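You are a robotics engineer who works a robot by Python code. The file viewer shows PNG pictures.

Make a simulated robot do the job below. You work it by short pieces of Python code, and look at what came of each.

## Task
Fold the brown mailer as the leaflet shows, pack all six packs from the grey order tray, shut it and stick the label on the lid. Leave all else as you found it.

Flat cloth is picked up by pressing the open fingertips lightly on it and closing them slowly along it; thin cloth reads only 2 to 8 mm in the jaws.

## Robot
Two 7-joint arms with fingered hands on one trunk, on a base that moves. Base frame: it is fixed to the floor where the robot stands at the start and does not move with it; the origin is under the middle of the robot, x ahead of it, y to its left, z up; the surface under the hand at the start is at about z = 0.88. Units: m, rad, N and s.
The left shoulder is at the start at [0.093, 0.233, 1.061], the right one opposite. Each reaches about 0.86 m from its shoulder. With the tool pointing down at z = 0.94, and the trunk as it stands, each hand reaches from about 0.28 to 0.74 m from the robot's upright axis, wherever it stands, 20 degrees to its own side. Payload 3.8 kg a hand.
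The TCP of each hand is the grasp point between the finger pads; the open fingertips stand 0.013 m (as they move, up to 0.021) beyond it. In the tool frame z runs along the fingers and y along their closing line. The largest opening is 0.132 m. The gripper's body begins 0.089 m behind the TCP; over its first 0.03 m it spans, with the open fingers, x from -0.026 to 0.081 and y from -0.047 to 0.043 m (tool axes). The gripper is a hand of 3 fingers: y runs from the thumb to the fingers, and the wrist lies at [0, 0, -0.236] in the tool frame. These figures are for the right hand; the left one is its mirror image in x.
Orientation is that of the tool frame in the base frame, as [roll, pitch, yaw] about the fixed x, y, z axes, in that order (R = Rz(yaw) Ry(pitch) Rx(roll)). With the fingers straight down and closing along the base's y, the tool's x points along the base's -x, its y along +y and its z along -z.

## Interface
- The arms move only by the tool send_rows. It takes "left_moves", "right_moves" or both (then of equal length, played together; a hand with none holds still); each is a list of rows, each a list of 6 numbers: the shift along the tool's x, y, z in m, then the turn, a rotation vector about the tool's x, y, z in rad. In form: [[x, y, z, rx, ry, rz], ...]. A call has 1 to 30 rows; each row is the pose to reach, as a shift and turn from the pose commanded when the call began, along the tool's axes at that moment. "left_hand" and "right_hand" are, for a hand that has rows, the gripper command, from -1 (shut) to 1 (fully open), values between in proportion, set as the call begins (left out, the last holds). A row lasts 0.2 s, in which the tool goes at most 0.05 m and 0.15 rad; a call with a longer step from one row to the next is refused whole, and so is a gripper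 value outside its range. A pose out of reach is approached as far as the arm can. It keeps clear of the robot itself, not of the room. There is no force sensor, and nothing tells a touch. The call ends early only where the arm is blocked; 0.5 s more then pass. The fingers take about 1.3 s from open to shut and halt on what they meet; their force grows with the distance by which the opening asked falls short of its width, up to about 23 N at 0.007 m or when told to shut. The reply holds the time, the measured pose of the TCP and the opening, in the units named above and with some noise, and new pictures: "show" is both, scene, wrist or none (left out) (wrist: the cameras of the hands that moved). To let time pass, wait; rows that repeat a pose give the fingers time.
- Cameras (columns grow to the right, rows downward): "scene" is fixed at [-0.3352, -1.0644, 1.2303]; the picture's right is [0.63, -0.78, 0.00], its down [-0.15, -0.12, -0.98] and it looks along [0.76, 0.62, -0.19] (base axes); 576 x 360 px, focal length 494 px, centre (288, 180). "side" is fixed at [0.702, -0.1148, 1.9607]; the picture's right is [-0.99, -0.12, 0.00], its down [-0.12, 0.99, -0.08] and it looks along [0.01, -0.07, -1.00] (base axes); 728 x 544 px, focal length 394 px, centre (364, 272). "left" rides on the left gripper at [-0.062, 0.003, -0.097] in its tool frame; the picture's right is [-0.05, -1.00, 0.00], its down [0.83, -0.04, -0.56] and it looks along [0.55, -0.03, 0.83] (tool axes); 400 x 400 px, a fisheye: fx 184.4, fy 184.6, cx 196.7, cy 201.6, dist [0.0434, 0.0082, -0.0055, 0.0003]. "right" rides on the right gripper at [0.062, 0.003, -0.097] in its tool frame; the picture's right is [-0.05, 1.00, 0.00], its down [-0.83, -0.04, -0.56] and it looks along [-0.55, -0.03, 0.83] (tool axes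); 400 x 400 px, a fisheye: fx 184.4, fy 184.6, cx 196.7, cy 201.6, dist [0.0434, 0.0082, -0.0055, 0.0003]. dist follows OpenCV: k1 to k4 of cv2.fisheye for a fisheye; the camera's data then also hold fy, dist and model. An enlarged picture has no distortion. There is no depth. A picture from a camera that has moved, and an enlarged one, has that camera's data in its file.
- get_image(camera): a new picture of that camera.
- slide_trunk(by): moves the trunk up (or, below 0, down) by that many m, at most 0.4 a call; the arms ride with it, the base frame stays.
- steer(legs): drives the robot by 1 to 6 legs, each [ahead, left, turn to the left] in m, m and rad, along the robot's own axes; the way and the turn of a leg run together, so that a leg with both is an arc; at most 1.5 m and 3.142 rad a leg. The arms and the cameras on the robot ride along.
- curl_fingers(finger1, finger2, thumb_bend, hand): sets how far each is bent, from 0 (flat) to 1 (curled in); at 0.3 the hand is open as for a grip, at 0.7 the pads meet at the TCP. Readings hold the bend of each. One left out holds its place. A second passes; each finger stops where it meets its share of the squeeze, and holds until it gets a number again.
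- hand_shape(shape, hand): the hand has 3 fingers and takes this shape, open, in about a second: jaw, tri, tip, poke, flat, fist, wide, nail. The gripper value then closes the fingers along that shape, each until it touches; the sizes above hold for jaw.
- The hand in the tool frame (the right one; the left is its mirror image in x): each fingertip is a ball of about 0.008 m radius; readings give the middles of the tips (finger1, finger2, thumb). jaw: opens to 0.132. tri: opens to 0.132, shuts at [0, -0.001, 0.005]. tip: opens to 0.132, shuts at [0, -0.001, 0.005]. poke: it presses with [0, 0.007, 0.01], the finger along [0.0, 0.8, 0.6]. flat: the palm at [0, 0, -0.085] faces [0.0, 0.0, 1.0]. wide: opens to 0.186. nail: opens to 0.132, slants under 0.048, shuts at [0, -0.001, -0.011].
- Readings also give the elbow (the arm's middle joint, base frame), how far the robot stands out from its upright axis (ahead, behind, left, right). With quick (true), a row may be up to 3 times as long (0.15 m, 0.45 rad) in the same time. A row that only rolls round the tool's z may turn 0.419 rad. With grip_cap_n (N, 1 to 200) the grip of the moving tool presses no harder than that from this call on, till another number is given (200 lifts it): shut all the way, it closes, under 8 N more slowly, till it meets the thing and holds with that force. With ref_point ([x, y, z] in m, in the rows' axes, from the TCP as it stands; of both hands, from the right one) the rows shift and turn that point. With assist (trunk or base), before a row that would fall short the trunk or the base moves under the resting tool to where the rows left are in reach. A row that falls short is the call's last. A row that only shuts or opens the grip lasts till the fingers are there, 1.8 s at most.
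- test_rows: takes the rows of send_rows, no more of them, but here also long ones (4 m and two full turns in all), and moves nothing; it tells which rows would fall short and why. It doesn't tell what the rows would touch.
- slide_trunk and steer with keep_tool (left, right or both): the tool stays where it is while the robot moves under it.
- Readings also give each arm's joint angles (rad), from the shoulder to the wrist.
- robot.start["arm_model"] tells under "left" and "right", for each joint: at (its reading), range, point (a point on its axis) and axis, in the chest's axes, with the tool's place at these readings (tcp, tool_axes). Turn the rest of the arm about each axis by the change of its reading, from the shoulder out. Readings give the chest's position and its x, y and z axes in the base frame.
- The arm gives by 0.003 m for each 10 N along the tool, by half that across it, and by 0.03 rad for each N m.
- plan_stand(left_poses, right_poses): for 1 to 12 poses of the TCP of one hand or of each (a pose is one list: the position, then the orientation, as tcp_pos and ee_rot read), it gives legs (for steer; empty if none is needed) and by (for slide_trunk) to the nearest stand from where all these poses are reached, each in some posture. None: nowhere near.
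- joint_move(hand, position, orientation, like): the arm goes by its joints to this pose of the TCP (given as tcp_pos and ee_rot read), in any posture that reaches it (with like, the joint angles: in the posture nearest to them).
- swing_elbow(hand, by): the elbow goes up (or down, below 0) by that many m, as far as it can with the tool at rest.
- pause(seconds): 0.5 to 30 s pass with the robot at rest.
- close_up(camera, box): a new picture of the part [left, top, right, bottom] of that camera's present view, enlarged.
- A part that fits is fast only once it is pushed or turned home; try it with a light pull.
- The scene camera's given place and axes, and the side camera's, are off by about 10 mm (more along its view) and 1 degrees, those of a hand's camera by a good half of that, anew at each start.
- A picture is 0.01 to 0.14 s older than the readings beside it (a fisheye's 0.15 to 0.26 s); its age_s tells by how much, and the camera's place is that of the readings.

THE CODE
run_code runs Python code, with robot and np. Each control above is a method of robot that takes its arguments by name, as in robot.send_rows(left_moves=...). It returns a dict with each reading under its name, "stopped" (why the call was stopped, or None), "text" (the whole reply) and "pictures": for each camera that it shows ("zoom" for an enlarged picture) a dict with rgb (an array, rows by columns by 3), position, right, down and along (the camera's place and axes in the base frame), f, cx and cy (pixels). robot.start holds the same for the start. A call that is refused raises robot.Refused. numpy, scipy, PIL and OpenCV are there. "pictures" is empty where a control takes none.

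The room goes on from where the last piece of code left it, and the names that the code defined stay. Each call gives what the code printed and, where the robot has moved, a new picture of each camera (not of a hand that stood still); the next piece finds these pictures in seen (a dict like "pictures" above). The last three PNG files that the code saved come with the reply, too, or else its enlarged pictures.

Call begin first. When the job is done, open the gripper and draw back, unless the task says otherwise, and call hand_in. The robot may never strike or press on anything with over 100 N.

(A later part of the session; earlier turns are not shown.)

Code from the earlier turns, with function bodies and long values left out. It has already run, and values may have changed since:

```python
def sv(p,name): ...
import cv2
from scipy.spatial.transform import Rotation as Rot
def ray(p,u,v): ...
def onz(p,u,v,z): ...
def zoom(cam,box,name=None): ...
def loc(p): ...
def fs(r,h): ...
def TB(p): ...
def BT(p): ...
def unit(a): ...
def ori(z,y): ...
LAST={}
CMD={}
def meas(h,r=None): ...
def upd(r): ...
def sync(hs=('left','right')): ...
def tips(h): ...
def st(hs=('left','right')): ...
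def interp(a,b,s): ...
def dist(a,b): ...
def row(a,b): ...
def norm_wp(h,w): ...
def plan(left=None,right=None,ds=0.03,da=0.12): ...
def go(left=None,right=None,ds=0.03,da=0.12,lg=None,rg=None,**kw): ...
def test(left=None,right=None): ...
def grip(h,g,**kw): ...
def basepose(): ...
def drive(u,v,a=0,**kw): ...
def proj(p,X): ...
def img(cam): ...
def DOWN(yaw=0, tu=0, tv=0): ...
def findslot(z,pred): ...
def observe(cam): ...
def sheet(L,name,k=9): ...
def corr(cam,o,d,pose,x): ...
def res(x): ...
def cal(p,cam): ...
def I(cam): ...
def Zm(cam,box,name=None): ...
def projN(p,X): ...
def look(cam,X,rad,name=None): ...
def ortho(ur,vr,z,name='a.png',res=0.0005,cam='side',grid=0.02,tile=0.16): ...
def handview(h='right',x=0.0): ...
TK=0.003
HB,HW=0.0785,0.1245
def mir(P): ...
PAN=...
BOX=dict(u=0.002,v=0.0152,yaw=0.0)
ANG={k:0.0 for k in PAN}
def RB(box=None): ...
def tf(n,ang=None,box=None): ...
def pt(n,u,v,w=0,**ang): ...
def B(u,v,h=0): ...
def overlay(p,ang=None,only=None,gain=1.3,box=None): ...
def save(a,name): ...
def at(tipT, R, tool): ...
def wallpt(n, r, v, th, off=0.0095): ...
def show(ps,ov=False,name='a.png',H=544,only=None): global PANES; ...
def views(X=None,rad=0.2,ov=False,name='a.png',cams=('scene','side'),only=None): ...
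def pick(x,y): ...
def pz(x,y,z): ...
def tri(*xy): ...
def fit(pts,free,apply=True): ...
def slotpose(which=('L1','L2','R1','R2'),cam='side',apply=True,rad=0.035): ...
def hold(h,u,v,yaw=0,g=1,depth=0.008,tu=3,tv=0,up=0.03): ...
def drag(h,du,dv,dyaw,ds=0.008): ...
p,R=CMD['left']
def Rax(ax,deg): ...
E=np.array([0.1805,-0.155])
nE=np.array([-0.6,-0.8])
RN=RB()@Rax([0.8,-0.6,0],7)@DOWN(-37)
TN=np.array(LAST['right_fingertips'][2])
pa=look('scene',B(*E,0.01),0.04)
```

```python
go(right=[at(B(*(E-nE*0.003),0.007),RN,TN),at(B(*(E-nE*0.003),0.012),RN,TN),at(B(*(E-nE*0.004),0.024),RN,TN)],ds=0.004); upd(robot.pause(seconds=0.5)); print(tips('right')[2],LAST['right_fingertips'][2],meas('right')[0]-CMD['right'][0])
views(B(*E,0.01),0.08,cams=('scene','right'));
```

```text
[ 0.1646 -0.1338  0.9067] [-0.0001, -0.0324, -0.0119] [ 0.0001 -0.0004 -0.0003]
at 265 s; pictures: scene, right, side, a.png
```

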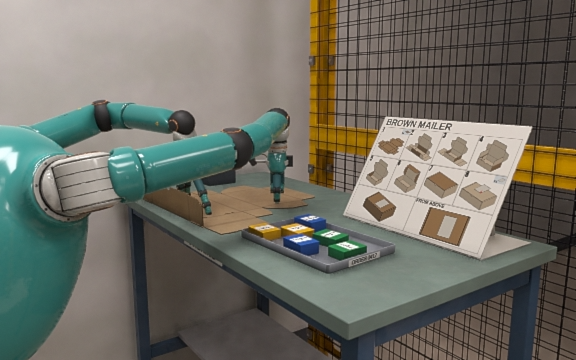

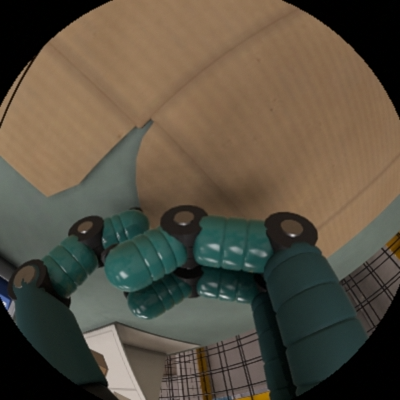

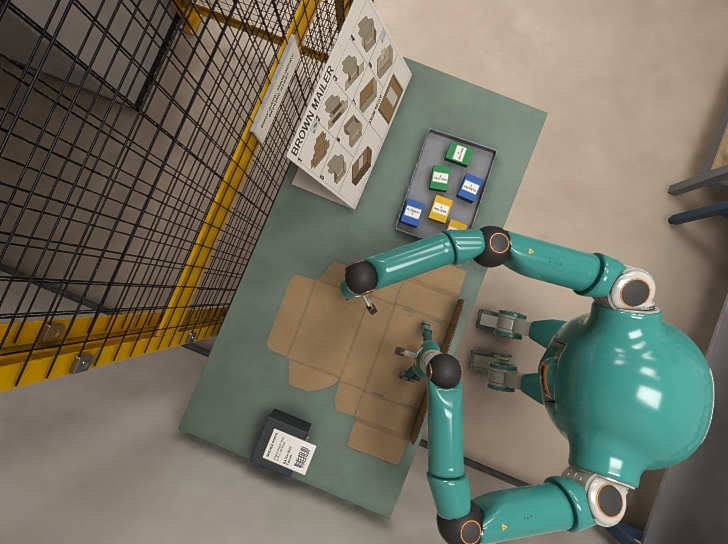

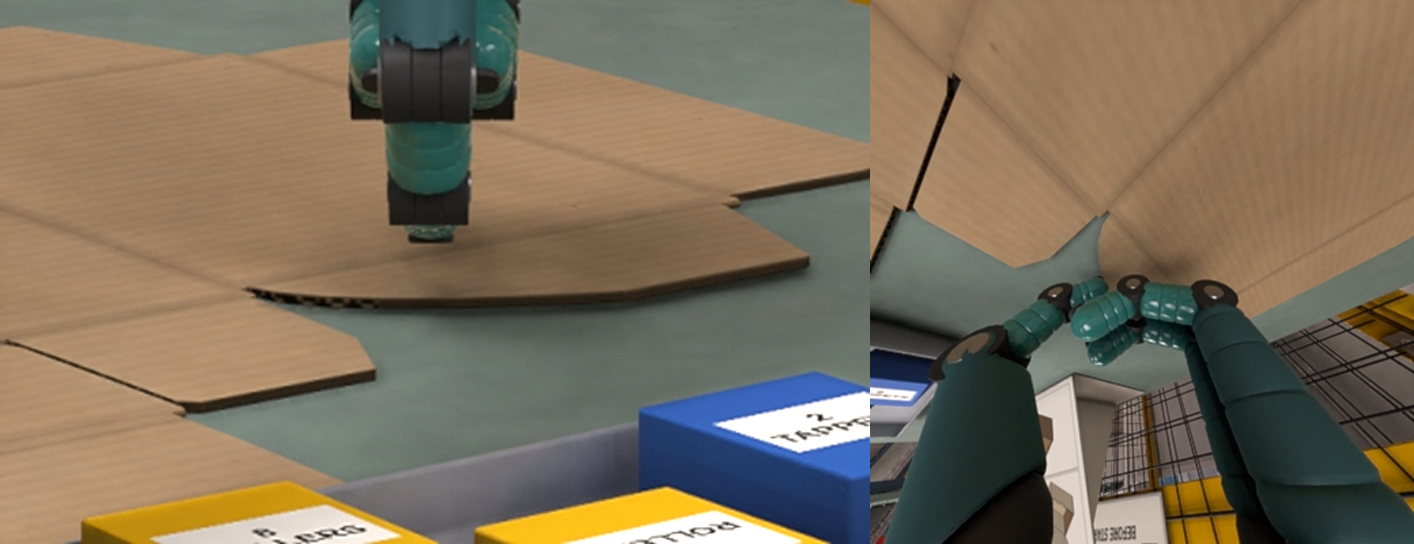

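```python
go(right=[at(B(*(E+nE*0.012),0.02),RN,TN),at(B(*(E+nE*0.012),0.003),RN,TN)],ds=0.008)
go(right=at(B(*(E-nE*0.005),0.003),RN,TN),ds=0.004)
L=[]
for d,h in [(0.005,0.003),(0.005,0.006),(0.0055,0.008),(0.006,0.010),(0.0065,0.012),(0.007,0.015)]:
    go(right=at(B(*(E-nE*d),h),RN,TN),ds=0.004); upd(robot.pause(seconds=0.5)); print(d,h,tips('right')[2],LAST['right_fingertips'][2],meas('right')[0]-CMD['right'][0])
    L.append(np.clip(look('scene',B(*E,0.005),0.035)['rgb']*1.4,0,255).astype(np.uint8))
sheet(L,'a.png',2); slotpose(('R1','R2'),apply=False);
```

```text
0.005 0.003 [ 0.1627 -0.1374  0.8887] [-0.0005, -0.0351, -0.0119] [-0.0012 -0.0024  0.0028]
0.005 0.006 [ 0.1623 -0.1369  0.8897] [0.0, -0.0351, -0.0115] [-0.0012 -0.0022  0.0013]
0.0055 0.008 [ 0.1633 -0.1357  0.8913] [-0.0002, -0.0353, -0.0116] [-0.0006 -0.0011  0.0008]
0.006 0.01 [ 0.1634 -0.1347  0.8929] [-0.0002, -0.0353, -0.0116] [-0.0006 -0.0005  0.0004]
0.0065 0.012 [ 0.1637 -0.1359  0.8932] [-0.0002, -0.0353, -0.0116] [-0.0007 -0.0021 -0.0012]
0.007 0.015 [ 0.1633 -0.1312  0.8969] [0.001, -0.0327, -0.0123] [-0.0018 -0.0006 -0.0015]
slots 2 [-0.0223  0.0135] 2.39 res [0. 0.]
at 275 s; pictures: scene, right, side, a.png
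```

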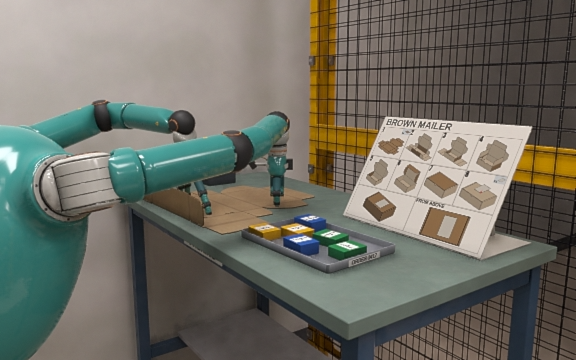

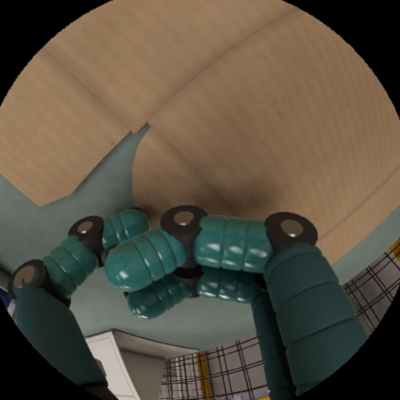

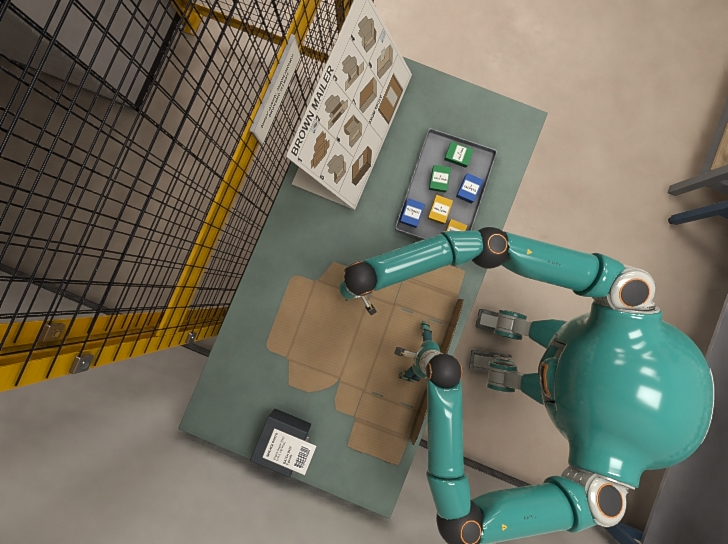

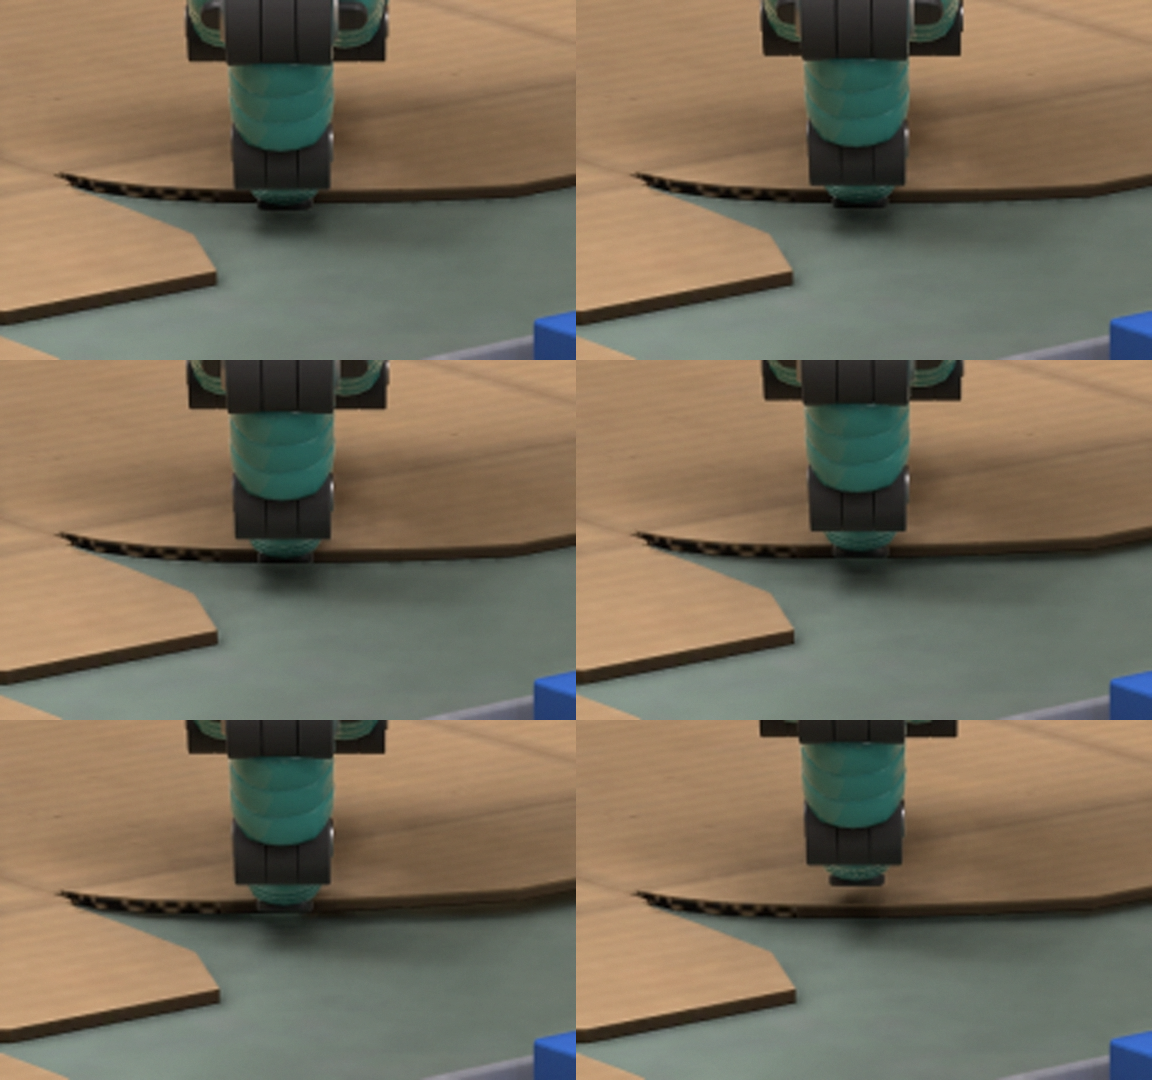

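```python
FJ={1:[(0.061,-0.047),(0.073,-0.0145),(0.0736,0.005)],0.3:[(0.0615,-0.047),(0.061,-0.014),(0.05,0.006)],-0.3:[(0.055,-0.0435),(0.047,-0.011),(0.031,0.005)],-1:[(0.0365,-0.038),(0.0205,-0.0075),(0.003,0.0046)],
    'nail':[(0.0655,-0.05),(0.053,-0.0185),(0.031,-0.011)],'flat':[(0.068,-0.055),(0.089,-0.028),(0.103,-0.0124)],'hook':[(0.037,-0.038),(0.013,-0.014),(-0.0085,-0.009)],'curl':[(0.03,-0.04),(-0.003,-0.03),(-0.022,-0.043)]}
TJ={1:[(-0.056,-0.049),(-0.069,-0.017),(-0.074,0.004)],0.3:[(-0.0565,-0.051),(-0.0515,-0.017),(-0.052,0.0047)],-0.3:[(-0.053,-0.047),(-0.037,-0.016),(-0.031,0.004)],-1:[(-0.036,-0.041),(-0.015,-0.0155),(-0.003,0.003)],
    'nail':[(-0.0595,-0.051),(-0.05,-0.0185),(-0.032,-0.0115)],'flat':[(-0.0625,-0.054),(-0.081,-0.0245),(-0.096,-0.009)]}
def post(J,g):
    if isinstance(g,str): return np.array(J[g])
    ks=[-1,-0.3,0.3,1]; A=np.array([J[k] for k in ks]).reshape(4,-1)
    return np.array([np.interp(g,ks,A[:,i]) for i in range(6)]).reshape(3,2)
def spheres(h,g):
    gf,gt=g if isinstance(g,tuple) else (g,g); S=[]; sx=1 if h=='right' else -1
    for nm,x,m,P in (('f1',0.012,(0.027,-0.083),post(FJ,gf)),('f2',-0.012,(0.027,-0.083),post(FJ,gf)),('th',0,(-0.027,-0.083),post(TJ,gt))):
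        P=np.vstack([m,P])
        for i,(lab,r) in enumerate((('prox',0.011),('mid',0.0095),('dist',0.0085))):
            for s in (0,0.25,0.5,0.75): S.append((nm+lab,np.r_[x*sx,P[i]+(P[i+1]-P[i])*s],r))
        S.append((nm+'tip',np.r_[x*sx,P[3]],0.008))
    for y in(-0.018,0,0.018):
        for z in(-0.113,-0.13): S.append(('body',np.array([0,y,z]),0.029))
    S+=[('wrist',np.array([0,0,z]),r) for z,r in((-0.16,0.036),(-0.19,0.04),(-0.236,0.05))]
    S+=[('cam',np.array([0.064*sx,0,-0.104]),0.019),('cam',np.array([0.042*sx,0,-0.115]),0.012),('blk',np.array([-0.056*sx,0,-0.115]),0.015),('blk',np.array([-0.056*sx,0,-0.135]),0.015)]
    return S
def polydist(P,q):
    P=np.array(P); d=cv2.pointPolygonTest((P*1000).astype(np.float32),(float(q[0]*1000),float(q[1]*1000)),True)/1000
    return np.hypot(max(-d,0),q[2])-TK/2
def clear(h,pose,g,ang=None,box=None,thr=0.006,other=None,pr=True):
    p,R=pose; out={}
    T={n:tf(n,ang,box) for n in PAN}
    OS=[(n2,other[1][0]+other[1][1]@c2,r2) for n2,c2,r2 in spheres(other[0],other[2])] if other else []
    for nm,cc,r in spheres(h,g):
        X=p+R@cc; ds={n:polydist(PAN[n][3],Rn.T@(X-t))-r for n,(Rn,t) in T.items()}
        if X[0]>-0.136-r: ds['table']=X[2]-0.882-r
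        ds['WALL']=0.44-X[1]-r
        if -0.07-r<X[0]<0.15+r and X[1]<-0.295+r: ds['tray']=X[2]-0.925-r
        if X[0]>0.26-r and X[1]<-0.305+r: ds['leaflet']=max(0.26+(X[2]-0.883)*0.35-X[0],X[1]+0.305)-r
        for n2,X2,r2 in OS: ds['o_'+n2]=min(ds.get('o_'+n2,9),np.linalg.norm(X-X2)-r-r2)
        for n,d in ds.items():
            if d<thr: out[(nm,n)]=min(out.get((nm,n),9),d)
    s=' '.join(f'{a}/{b}:{d*1000:.0f}' for (a,b),d in sorted(out.items(),key=lambda t:t[1])[:9])
    if pr: print('   ',s)
    return out
go(right=[at(B(*(E+nE*0.02),0.03),RN,TN),at(B(0.165,-0.22,0.07),RN,TN)],ds=0.02)
upd(robot.curl_fingers(finger1=0.0,finger2=0.0,hand='right')); upd(robot.pause(seconds=2)); fs(LAST,'right')
slotpose()
def hookpose(th,psi,roll,r=0.087,v=-0.108):
    R=RB()@Rax([0,-1,0],psi)@DOWN(0,0,roll); return at(wallpt('back',r,v,th),R,TN)
for th,psi,roll in [(25,15,55),(35,30,55),(50,45,55),(65,55,55),(80,62,52),(95,65,50)]:
    print(th); clear('right',hookpose(th,psi,roll),('flat','nail'),dict(back=th),other=('left',CMD['left'],1))
test(right=[hookpose(*a) for a in [(25,15,55),(35,30,55),(50,45,55),(65,55,55),(80,62,52)]]);
```

```text
right [0.27, 0.27, 0.42] [[0.0125, 0.0785, -0.0019], [-0.0124, 0.079, -0.0016], [0.0002, -0.0322, -0.0121]] 0.0959 None
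slots 4 [-0.0223  0.0135] 2.4 res [0.1 0.1 0.  0. ]
25
    thprox/flapR:1 thtip/lid:1 thtip/flapR:2 thdist/lid:3 thdist/flapR:3 thmid/flapR:4
35
    thtip/lid:1 thprox/flapR:1 thtip/flapR:2 thdist/lid:3 thdist/flapR:3 thmid/flapR:4
50
    f1tip/o_cam:-3 f1dist/o_cam:-1 thtip/lid:1 thprox/flapR:1 thtip/flapR:2 thdist/lid:3 thdist/flapR:3 thmid/flapR:4
65
    f1tip/o_cam:-10 f1dist/o_cam:-9 thprox/flapR:1 thtip/lid:1 thtip/flapR:2 thdist/lid:3 thdist/flapR:3 thmid/flapR:4
80
    f1tip/o_cam:-11 f1dist/o_cam:-10 f1tip/o_body:-4 f1dist/o_body:-4 f1mid/o_body:-2 thprox/flapR:-1 thtip/lid:1 f2tip/o_cam:1 f2dist/o_cam:1
95
    f1dist/o_body:-26 f1tip/o_body:-25 f1mid/o_body:-24 f2dist/o_body:-13 f2tip/o_body:-12 f2mid/o_body:-12 f2dist/o_wrist:-11 f2tip/o_wrist:-11 thprox/flapR:-3
every row is in reach
right fingertips at the last pose, as now bent (base frame): [[0.593, -0.003, 0.995], [0.605, -0.005, 1.016], [0.651, -0.094, 0.968]]
at 280 s; pictures: scene, right, side, 512_zoom.png, 514_zoom.png, 516_zoom.png
```

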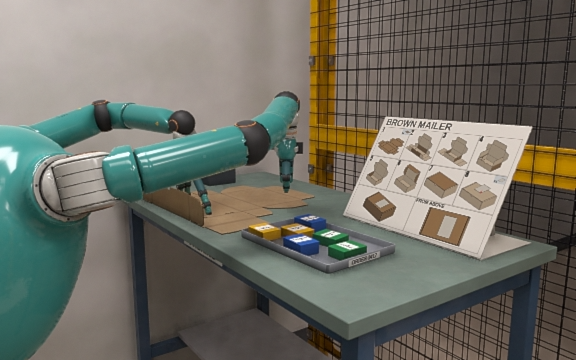

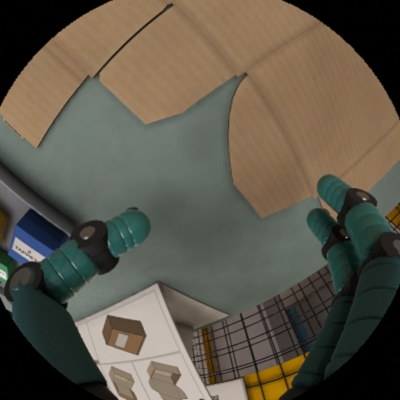

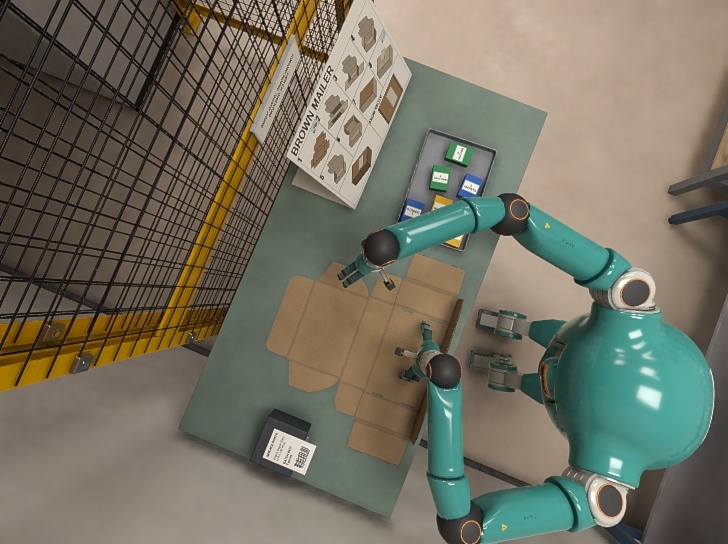

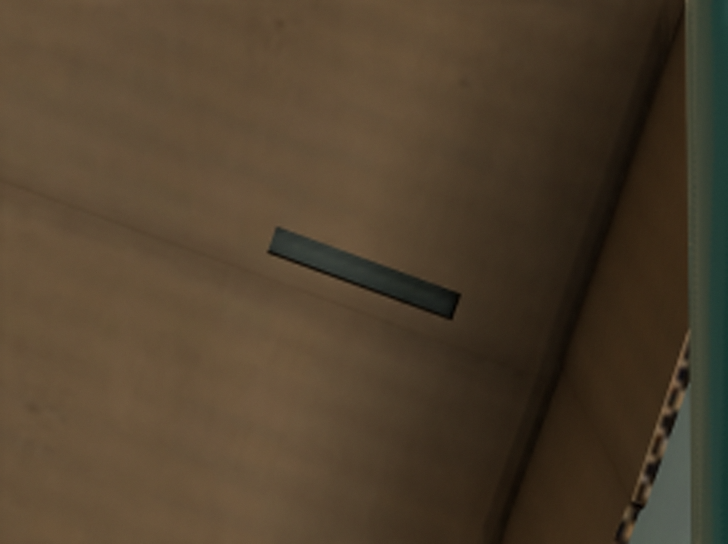

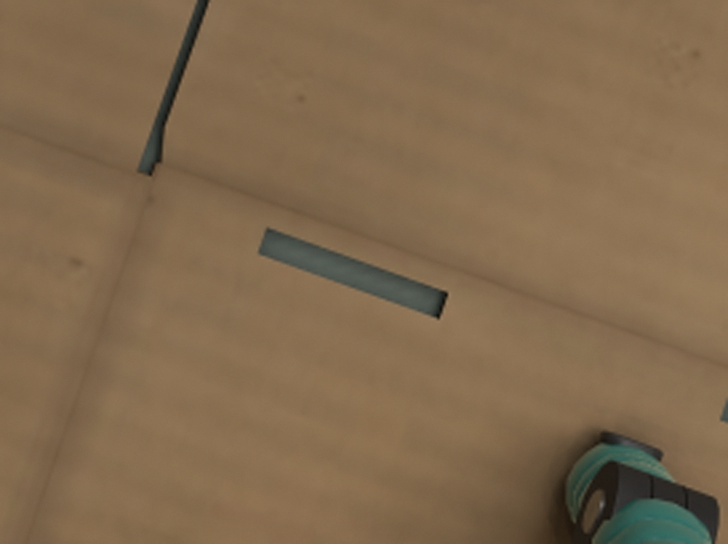

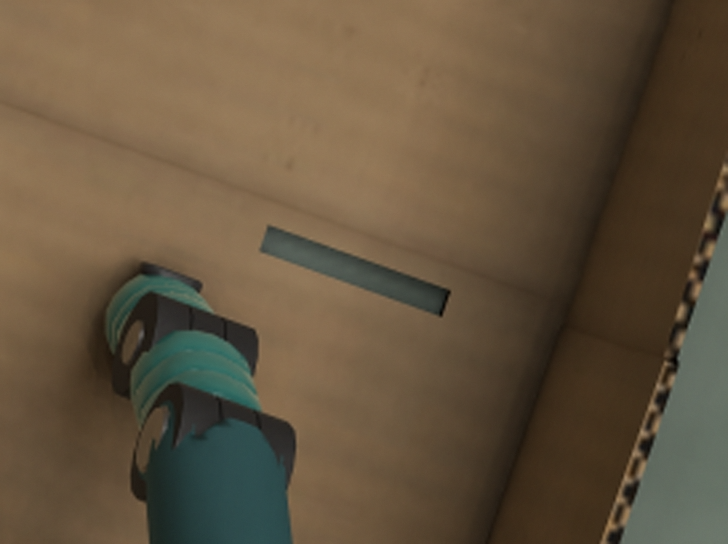

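```python
def up(h,z,ds=0.025,**kw):
    p,R=CMD[h]; return go(**{h:(np.r_[p[:2],z],R)},ds=ds,**kw)
up('left',1.0)
RG=DOWN(90+BOX['yaw'],3)
go(left=(B(-HB,-0.02,0.115),RG),lg=-0.3,right=hookpose(25,10,55,v=-0.21))
go(left=(B(-HB,-0.02,0.053),RG),ds=0.02); grip('left',-1,grip_cap_n=12); upd(robot.pause(seconds=0.5)); st(); fs(LAST,'left'); fs(LAST,'right')
views(B(0.05,-0.05,0.04),0.22);
```

```text
left p [-0.0987 -0.0102  0.9354] err_mm [ 1.3 -0.4 -1.1] rot [-0.002 -0.001  0.003] w 0.0013 elb [-0.231  0.267  1.196] q [2.454, 0.918, -1.534, 1.894, -1.204, 1.435, 1.299]
right p [ 0.1434 -0.1611  0.9311] err_mm [ 0.1  0.6 -0.5] rot [-0.005 -0.002 -0.004] w 0.1214 elb [-0.12  -0.517  1.013] q [1.548, 1.206, -0.745, 1.365, 2.138, -1.108, -1.127]
left [0.7, 0.7, 0.7] [[-0.0117, 0.008, 0.0051], [0.012, 0.0067, 0.0048], [-0.0002, -0.0081, 0.0037]] 0.0013 None
right [0.0, 0.0, 0.44] [[0.012, 0.1037, -0.014], [-0.0119, 0.1041, -0.0123], [0.0003, -0.0322, -0.0121]] 0.1214 None
at 290 s; pictures: scene, right, left, side, a.png
```

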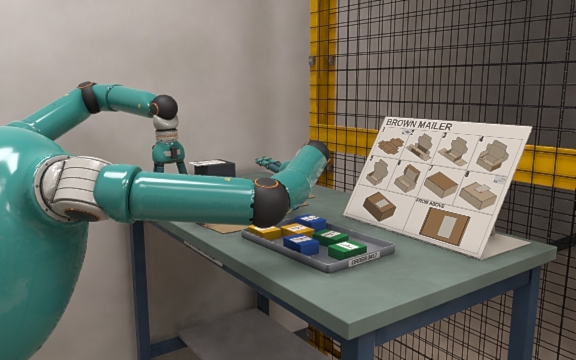

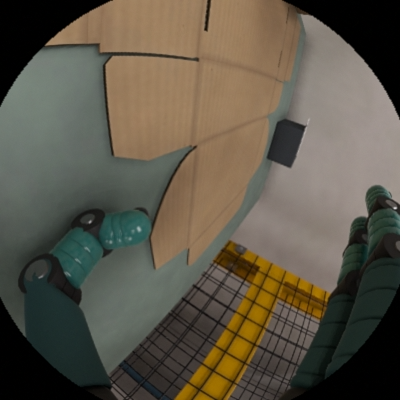

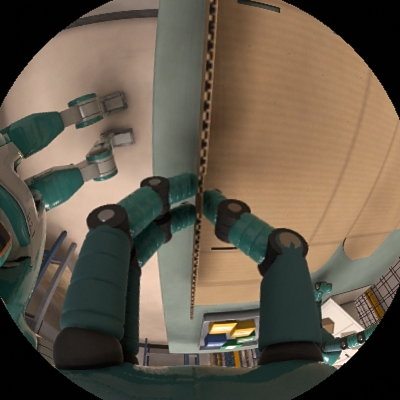

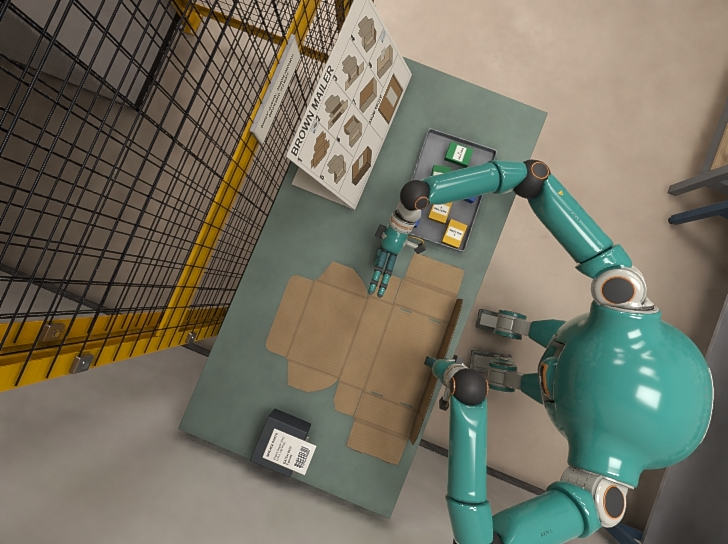

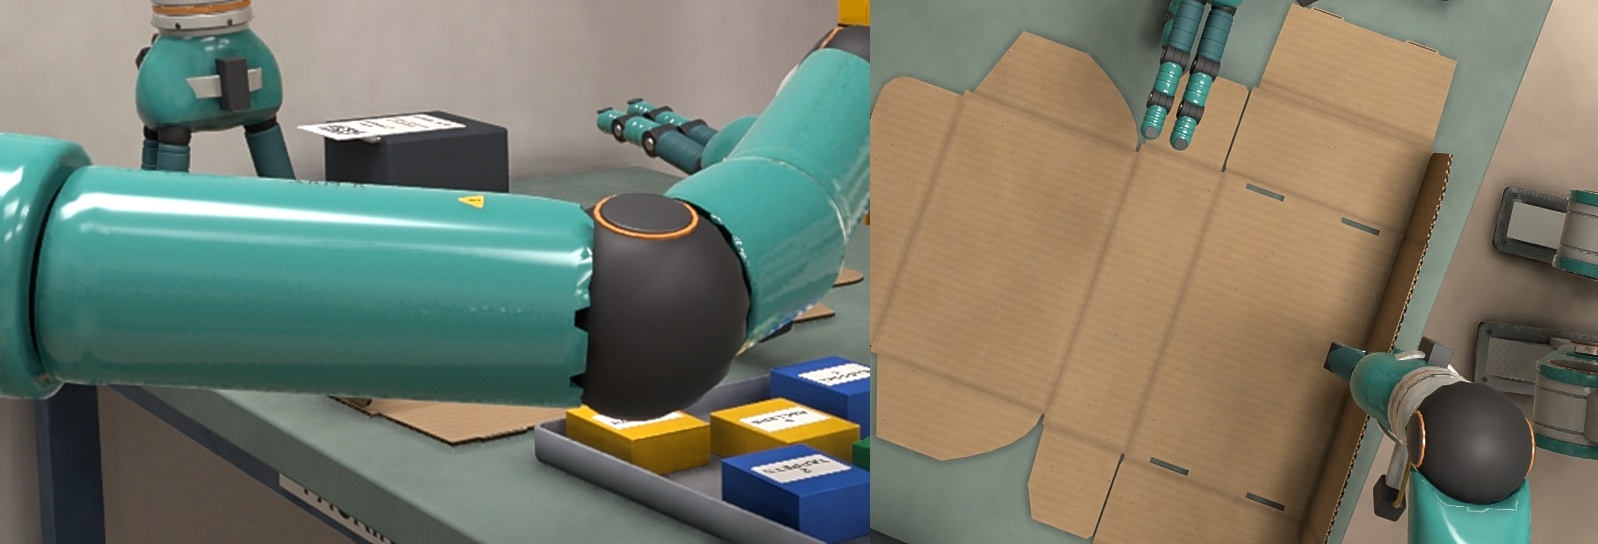

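```python
upd(robot.swing_elbow(hand='right',by=0.14)); st(['right'])
def about(pose,c0,ax,deg):
    Q=Rax(ax,deg); return (c0+Q@(pose[0]-c0),Q@pose[1])
G0=CMD['left']; far=B(0.371,0,0); axv=RB()[:,1]
W=[about(G0,far,axv,a) for a in (4,8,12,16)]
W=[(w[0],interp((0,G0[1]),(0,w[1]),0.3)[1]) for w in W]
print(W[-1][0]); test(left=W)
go(left=W,ds=0.015); upd(robot.pause(seconds=0.5)); st()
views(B(0.1,-0.08,0.05),0.2,cams=('scene','right'));
```

```text
right p [ 0.1427 -0.1607  0.9317] err_mm [-0.5  1.1  0.1] rot [-0.005 -0.003  0.004] w 0.1214 elb [-0.123 -0.511  1.12 ] q [2.1, 1.328, -1.705, 1.363, 2.801, -0.859, -1.524]
[-0.0679 -0.0084  1.0583]
every row is in reach
left fingertips at the last pose, as now bent (base frame): [[0.52, 0.04, 1.053], [0.515, 0.016, 1.053], [0.533, 0.025, 1.055]]
left p [-0.0685 -0.0084  1.0577] err_mm [-0.6  0.1 -0.6] rot [ 0.005 -0.002 -0.001] w 0.0013 elb [-0.236  0.23   1.236] q [2.578, 0.829, -1.459, 1.47, -1.011, 1.737, 1.066]
right p [ 0.1434 -0.1612  0.9319] err_mm [0.1 0.5 0.3] rot [-0.005 -0.003  0.006] w 0.1217 elb [-0.123 -0.511  1.12 ] q [2.1, 1.328, -1.703, 1.363, 2.8, -0.86, -1.522]
at 295 s; pictures: scene, left, side, a.png
```

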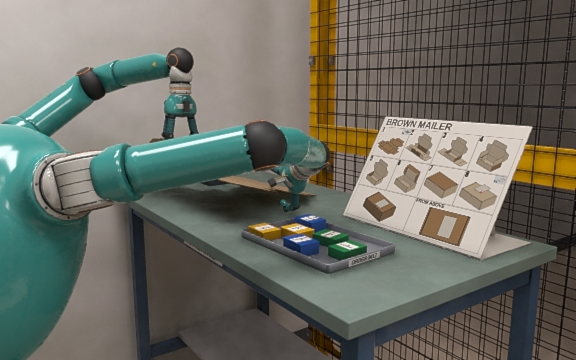

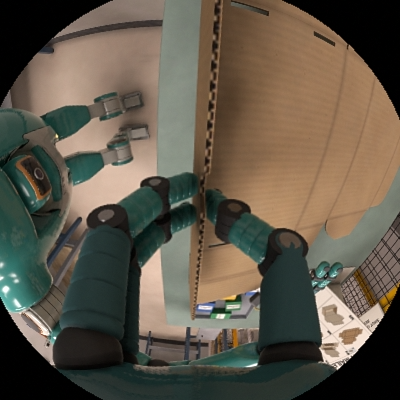

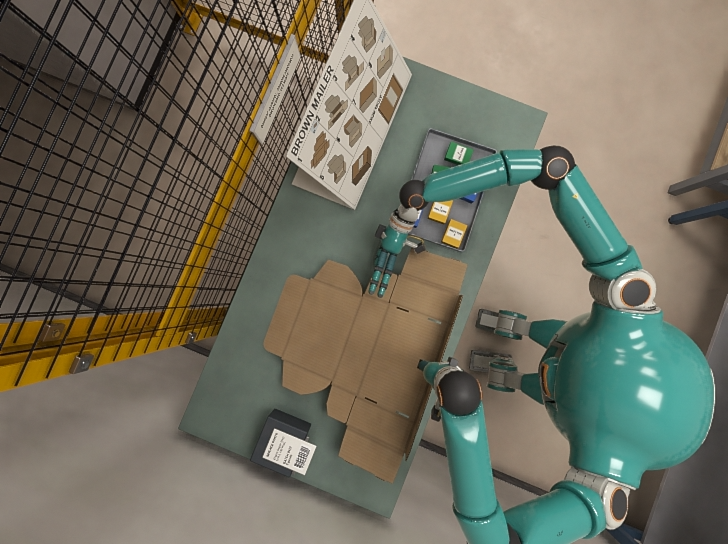

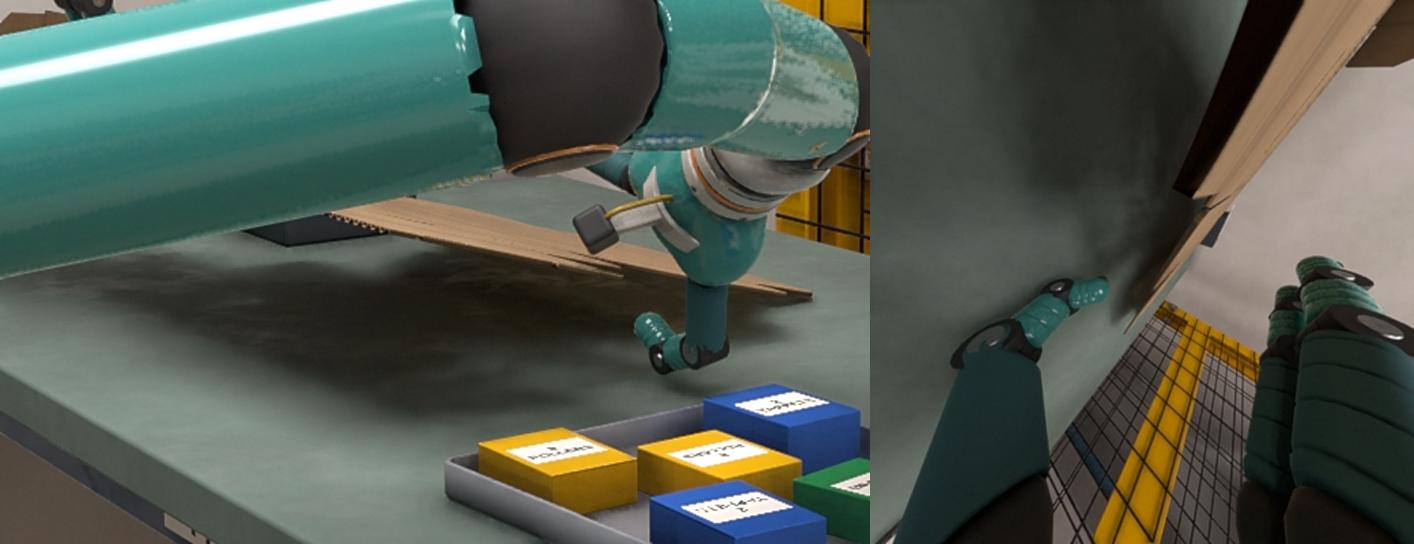

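```python
for psi in (10,0,-10,-16):
  for v in (-0.16,-0.108):
    P_=hookpose(25,psi,55,v=v); print(psi,v); 
    o=clear('right',about(P_,far,axv,-15.5),('flat','nail'),thr=0.015,pr=False); print('   ',{k:round(d*1000) for k,d in o.items() if k[1] not in('table','tray')})
test(right=[hookpose(25,-10,55,v=-0.21),hookpose(25,-10,55)])
save(np.zeros((8,8,3),np.uint8),'a.png')
```

```text
10 -0.16
    {('thprox', 'earBR'): 10, ('cam', 'earBR'): 10, ('cam', 'sideR'): 4, ('cam', 'spineR'): -1, ('cam', 'innerR'): -6}
10 -0.108
    {('thprox', 'earBR'): -11, ('thprox', 'flapR'): 14, ('body', 'earBR'): 3, ('cam', 'earBR'): -2, ('cam', 'sideR'): -6, ('cam', 'spineR'): 14}
0 -0.16
    {('thprox', 'earBR'): 14, ('cam', 'spineR'): 12, ('cam', 'innerR'): 9}
0 -0.108
    {('thprox', 'earBR'): -6, ('thprox', 'flapR'): 12, ('body', 'earBR'): 7, ('cam', 'earBR'): 9, ('cam', 'sideR'): 9}
-10 -0.16
    {}
-10 -0.108
    {('thprox', 'earBR'): 0, ('thprox', 'flapR'): 9, ('body', 'earBR'): 11}
-16 -0.16
    {}
-16 -0.108
    {('thprox', 'earBR'): 3, ('thprox', 'flapR'): 7, ('body', 'earBR'): 14}
every row is in reach
right fingertips at the last pose, as now bent (base frame): [[0.732, -0.035, 1.025], [0.755, -0.04, 1.02], [0.707, -0.108, 0.912]]
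at 295 s; pictures: scene, side, a.png
```

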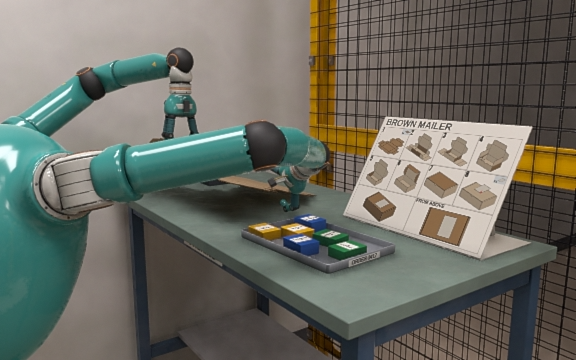

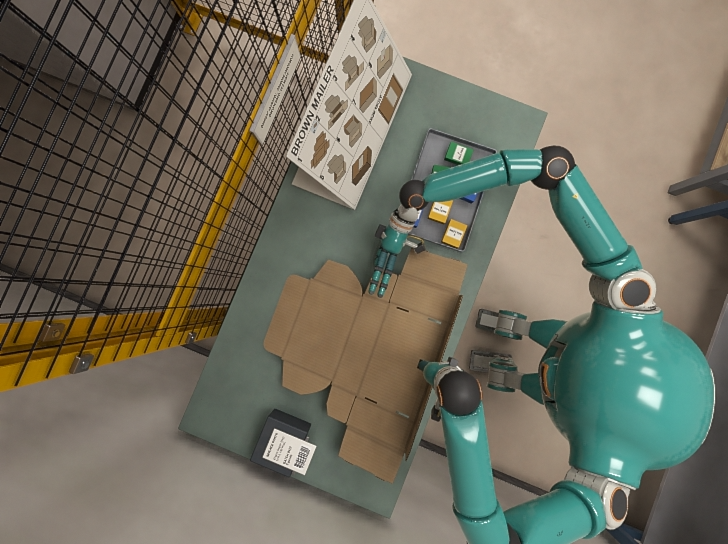

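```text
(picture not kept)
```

```python
go(right=hookpose(25,-12,55,r=0.093,v=-0.21)); go(right=hookpose(25,-12,55,r=0.093,v=-0.112),ds=0.015)
Wd=[about(G0,far,axv,a) for a in (11,7,3)]
Wd=[(w[0],G0[1]) for w in Wd]+[(G0[0]+[-0.003,0,0.002],G0[1])]
Rr=[hookpose(25,ps,55,r=r,v=-0.11) for ps,r in((-10,0.093),(-4,0.092),(3,0.091),(8,0.09))]
go(left=Wd,right=Rr,ds=0.012); upd(robot.pause(seconds=0.5)); st(); fs(LAST,'right')
views(B(0.1,-0.08,0.05),0.2,cams=('scene','side'));
```

```text
left p [-0.1028 -0.0082  0.9382] err_mm [ 0.2  1.6 -0.3] rot [ 0.001  0.004 -0.002] w 0.0002 elb [-0.233  0.261  1.2  ] q [2.463, 0.918, -1.552, 1.901, -1.194, 1.424, 1.295]
right p [ 0.1424 -0.0623  0.9318] err_mm [-0.1 -0.6 -1.2] rot [ 0.004 -0.     0.001] w 0.1225 elb [-0.088 -0.456  1.054] q [1.845, 1.087, -1.175, 1.304, 2.292, -0.899, -1.094]
right [0.0, 0.0, 0.42] [[0.012, 0.1037, -0.014], [-0.0119, 0.1041, -0.0123], [-0.0008, -0.033, -0.0121]] 0.1225 None
at 302 s; pictures: scene, right, left, side, a.png
```

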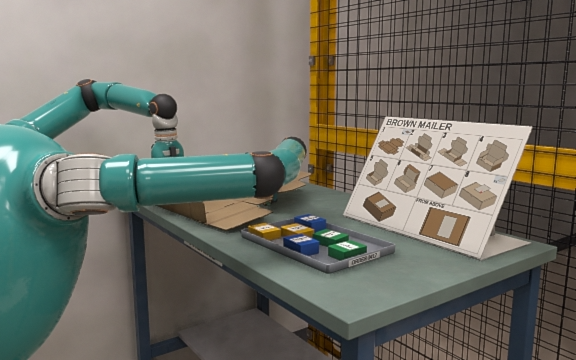

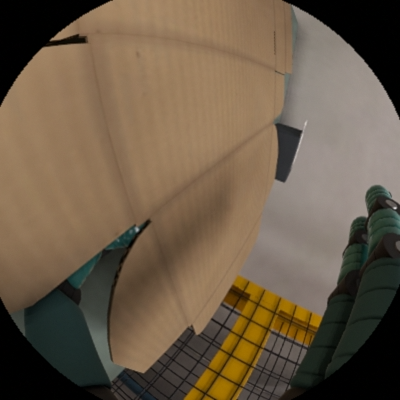

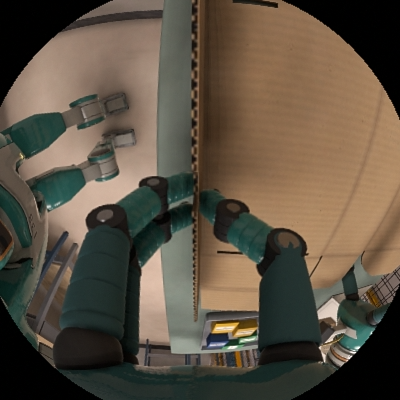

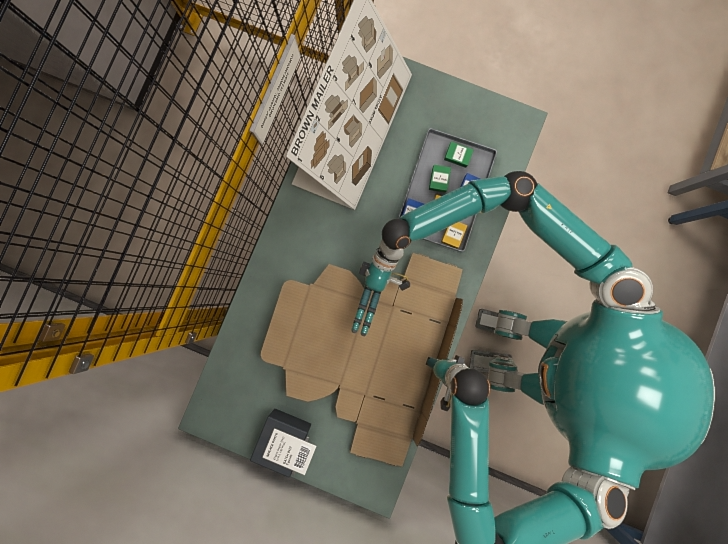

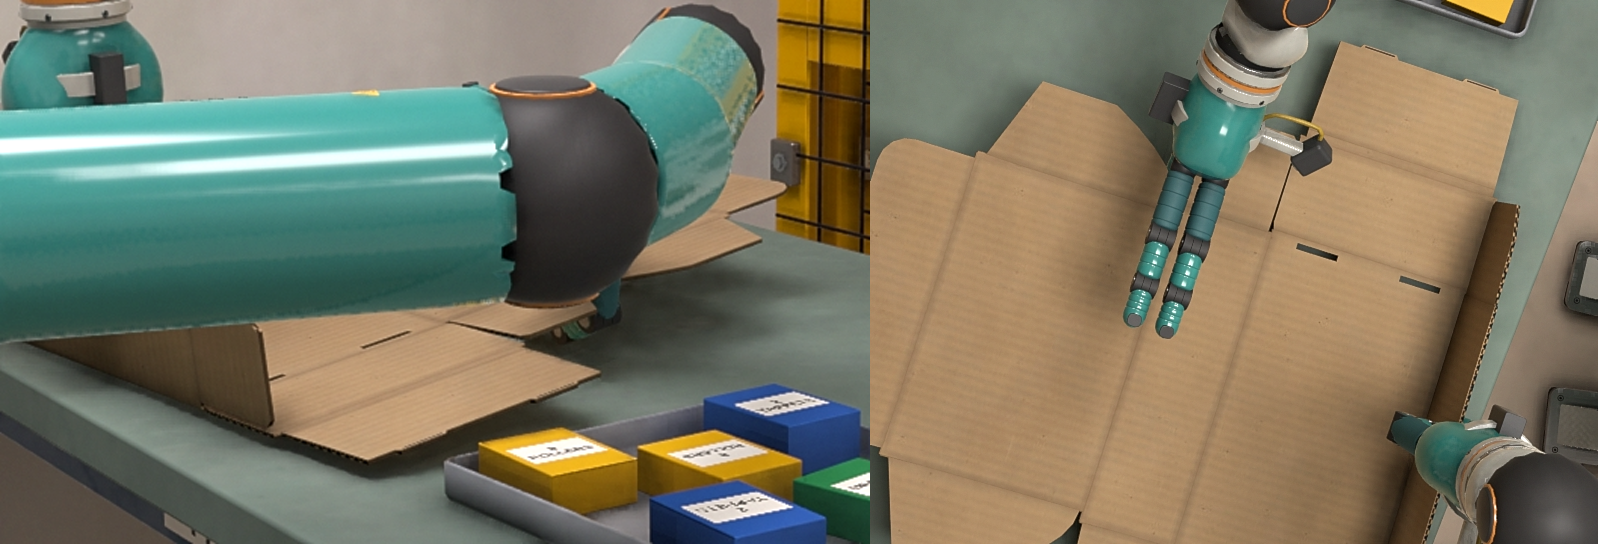

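```python
grip('left',-0.3,grip_cap_n=200); up('left',1.01); upd(robot.pause(seconds=0.5))
views(B(0.1,0.0,0.03),0.28,cams=('scene','side'));
```

```text
at 305 s; pictures: scene, left, side, a.png
```

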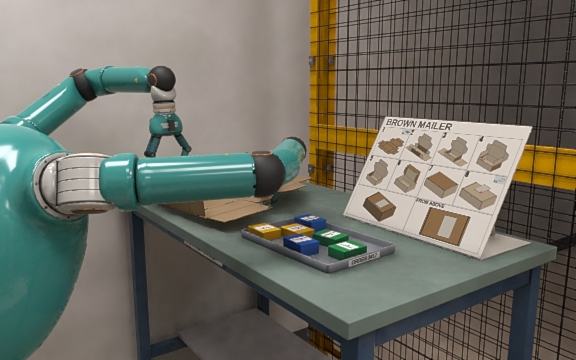

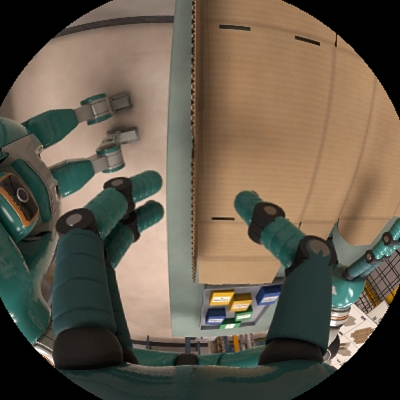

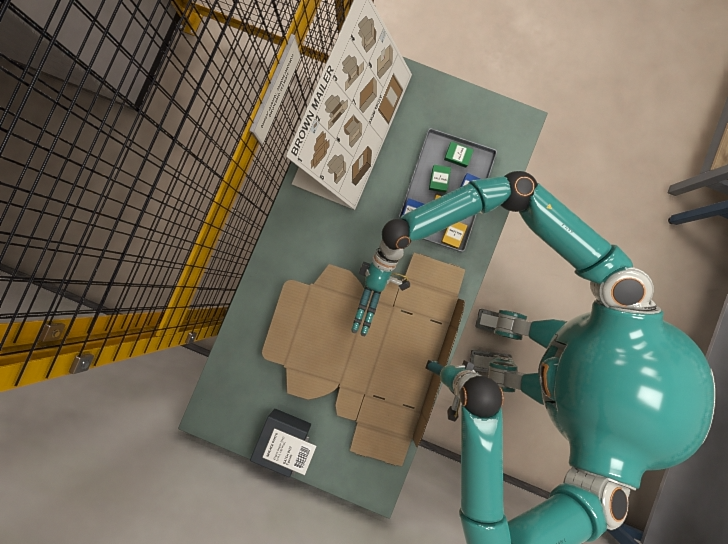

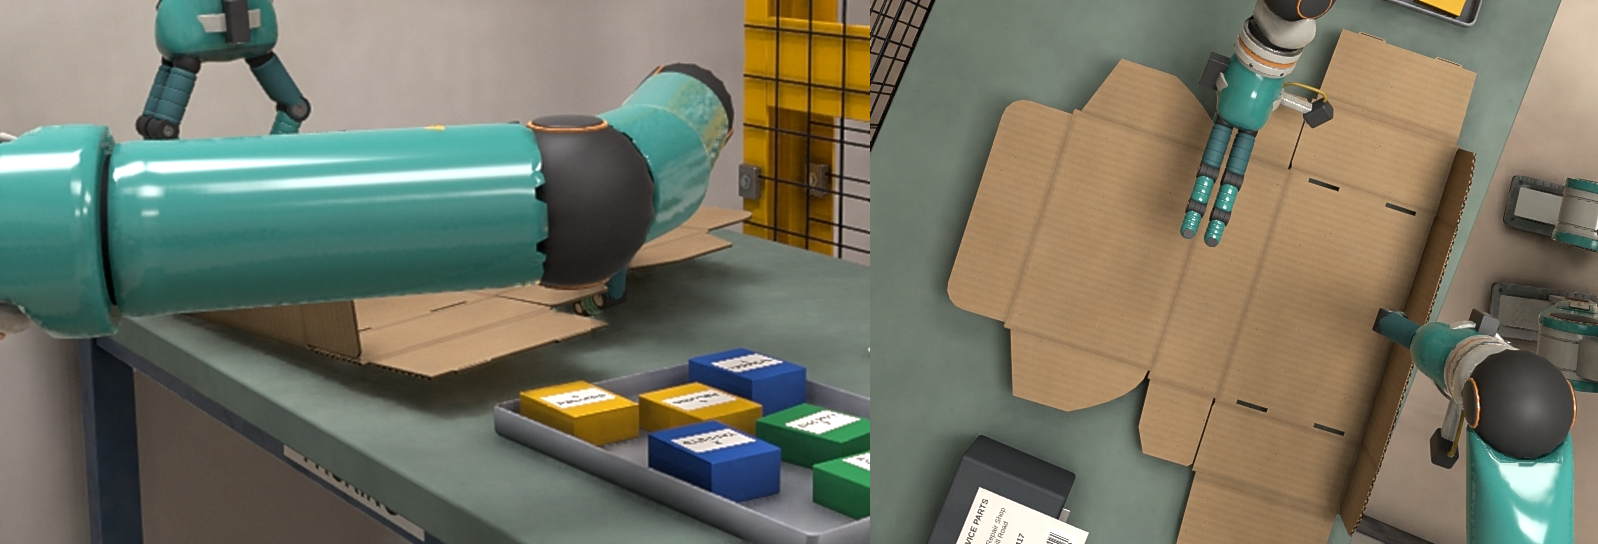

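```python
a1=pz(1323,184,0.908); a2=pz(1400,209,0.897); a3=pz(1252,406,0.900); a4=pz(1328,429,0.890)
print(a1,a2,a3,a4); cc=(a1+a2+a3+a4)/4; d=(a3+a4-a1-a2); BOX.update(u=float(cc[0])+0.002,v=float(cc[1]),yaw=float(np.degrees(np.arctan2(-d[0],d[1])))); print(BOX)
RLh=DOWN(BOX['yaw'],8)
go(left=(B(-0.015,0.01,0.125),RLh),lg=1)
print(clear('left',(B(-0.015,0.01,0.012),RLh),1,dict(back=25),other=('right',CMD['right'],('flat','nail')),thr=0.02,pr=False))
go(left=(B(-0.015,0.01,0.04),RLh),ds=0.02)
go(left=(B(-0.015,0.01,0.004),RLh),right=hookpose(25,14,55,r=0.09,v=-0.11),ds=0.005); upd(robot.pause(seconds=0.5)); st(); fs(LAST,'right')
slotpose(('R1','R2','L1','L2')); ANG['back']=25
views(B(0.1,0.0,0.03),0.25,ov=True);
```

```text
[ 0.0266 -0.0987  0.908 ] [-0.0576 -0.1049  0.897 ] [0.0093 0.137  0.9   ] [-0.0726  0.1311  0.89  ]
{'u': -0.02156725316629019, 'v': 0.016147727919611818, 'yaw': 3.902944991166352}
{('f1dist', 'base'): np.float64(0.0013466259491533641), ('f1dist', 'table'): np.float64(0.005846625949153257), ('f1tip', 'base'): np.float64(-0.002982351841332602), ('f1tip', 'table'): np.float64(0.001517648158667291), ('f2mid', 'base'): np.float64(0.01957549861128772), ('f2dist', 'base'): np.float64(-0.0019857819261106455), ('f2dist', 'table'): np.float64(0.0025142180738892475), ('f2tip', 'base'): np.float64(-0.006314759716596611), ('f2tip', 'table'): np.float64(-0.0018147597165967186), ('thdist', 'base'): np.float64(0.0024269984407494574), ('thdist', 'table'): np.float64(0.00692699844074935), ('thtip', 'base'): np.float64(-0.0022600676253873783), ('thtip', 'table'): np.float64(0.0022399323746125147)}
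left p [-0.036   0.0252  0.8961] err_mm [1.2 0.1 8.6] rot [ 0.012 -0.005  0.008] w 0.1308 elb [-0.221  0.283  1.14 ] q [2.213, 0.915, -1.417, 1.791, -1.47, 1.475, -0.34]
right p [ 0.1431 -0.0565  0.9302] err_mm [-0.1 -1.7 -2.4] rot [ 0.002  0.005 -0.002] w 0.1254 elb [-0.088 -0.46   1.055] q [1.822, 1.087, -1.162, 1.342, 2.244, -0.838, -1.15]
right [0.0, 0.0, 0.42] [[0.012, 0.1037, -0.014], [-0.0119, 0.1041, -0.0123], [-0.0004, -0.0354, -0.0113]] 0.1254 None
slots 4 [-0.0201  0.019 ] 5.69 res [0.3 0.3 0.6 0.2]
at 312 s; pictures: scene, right, left, side, a.png
```

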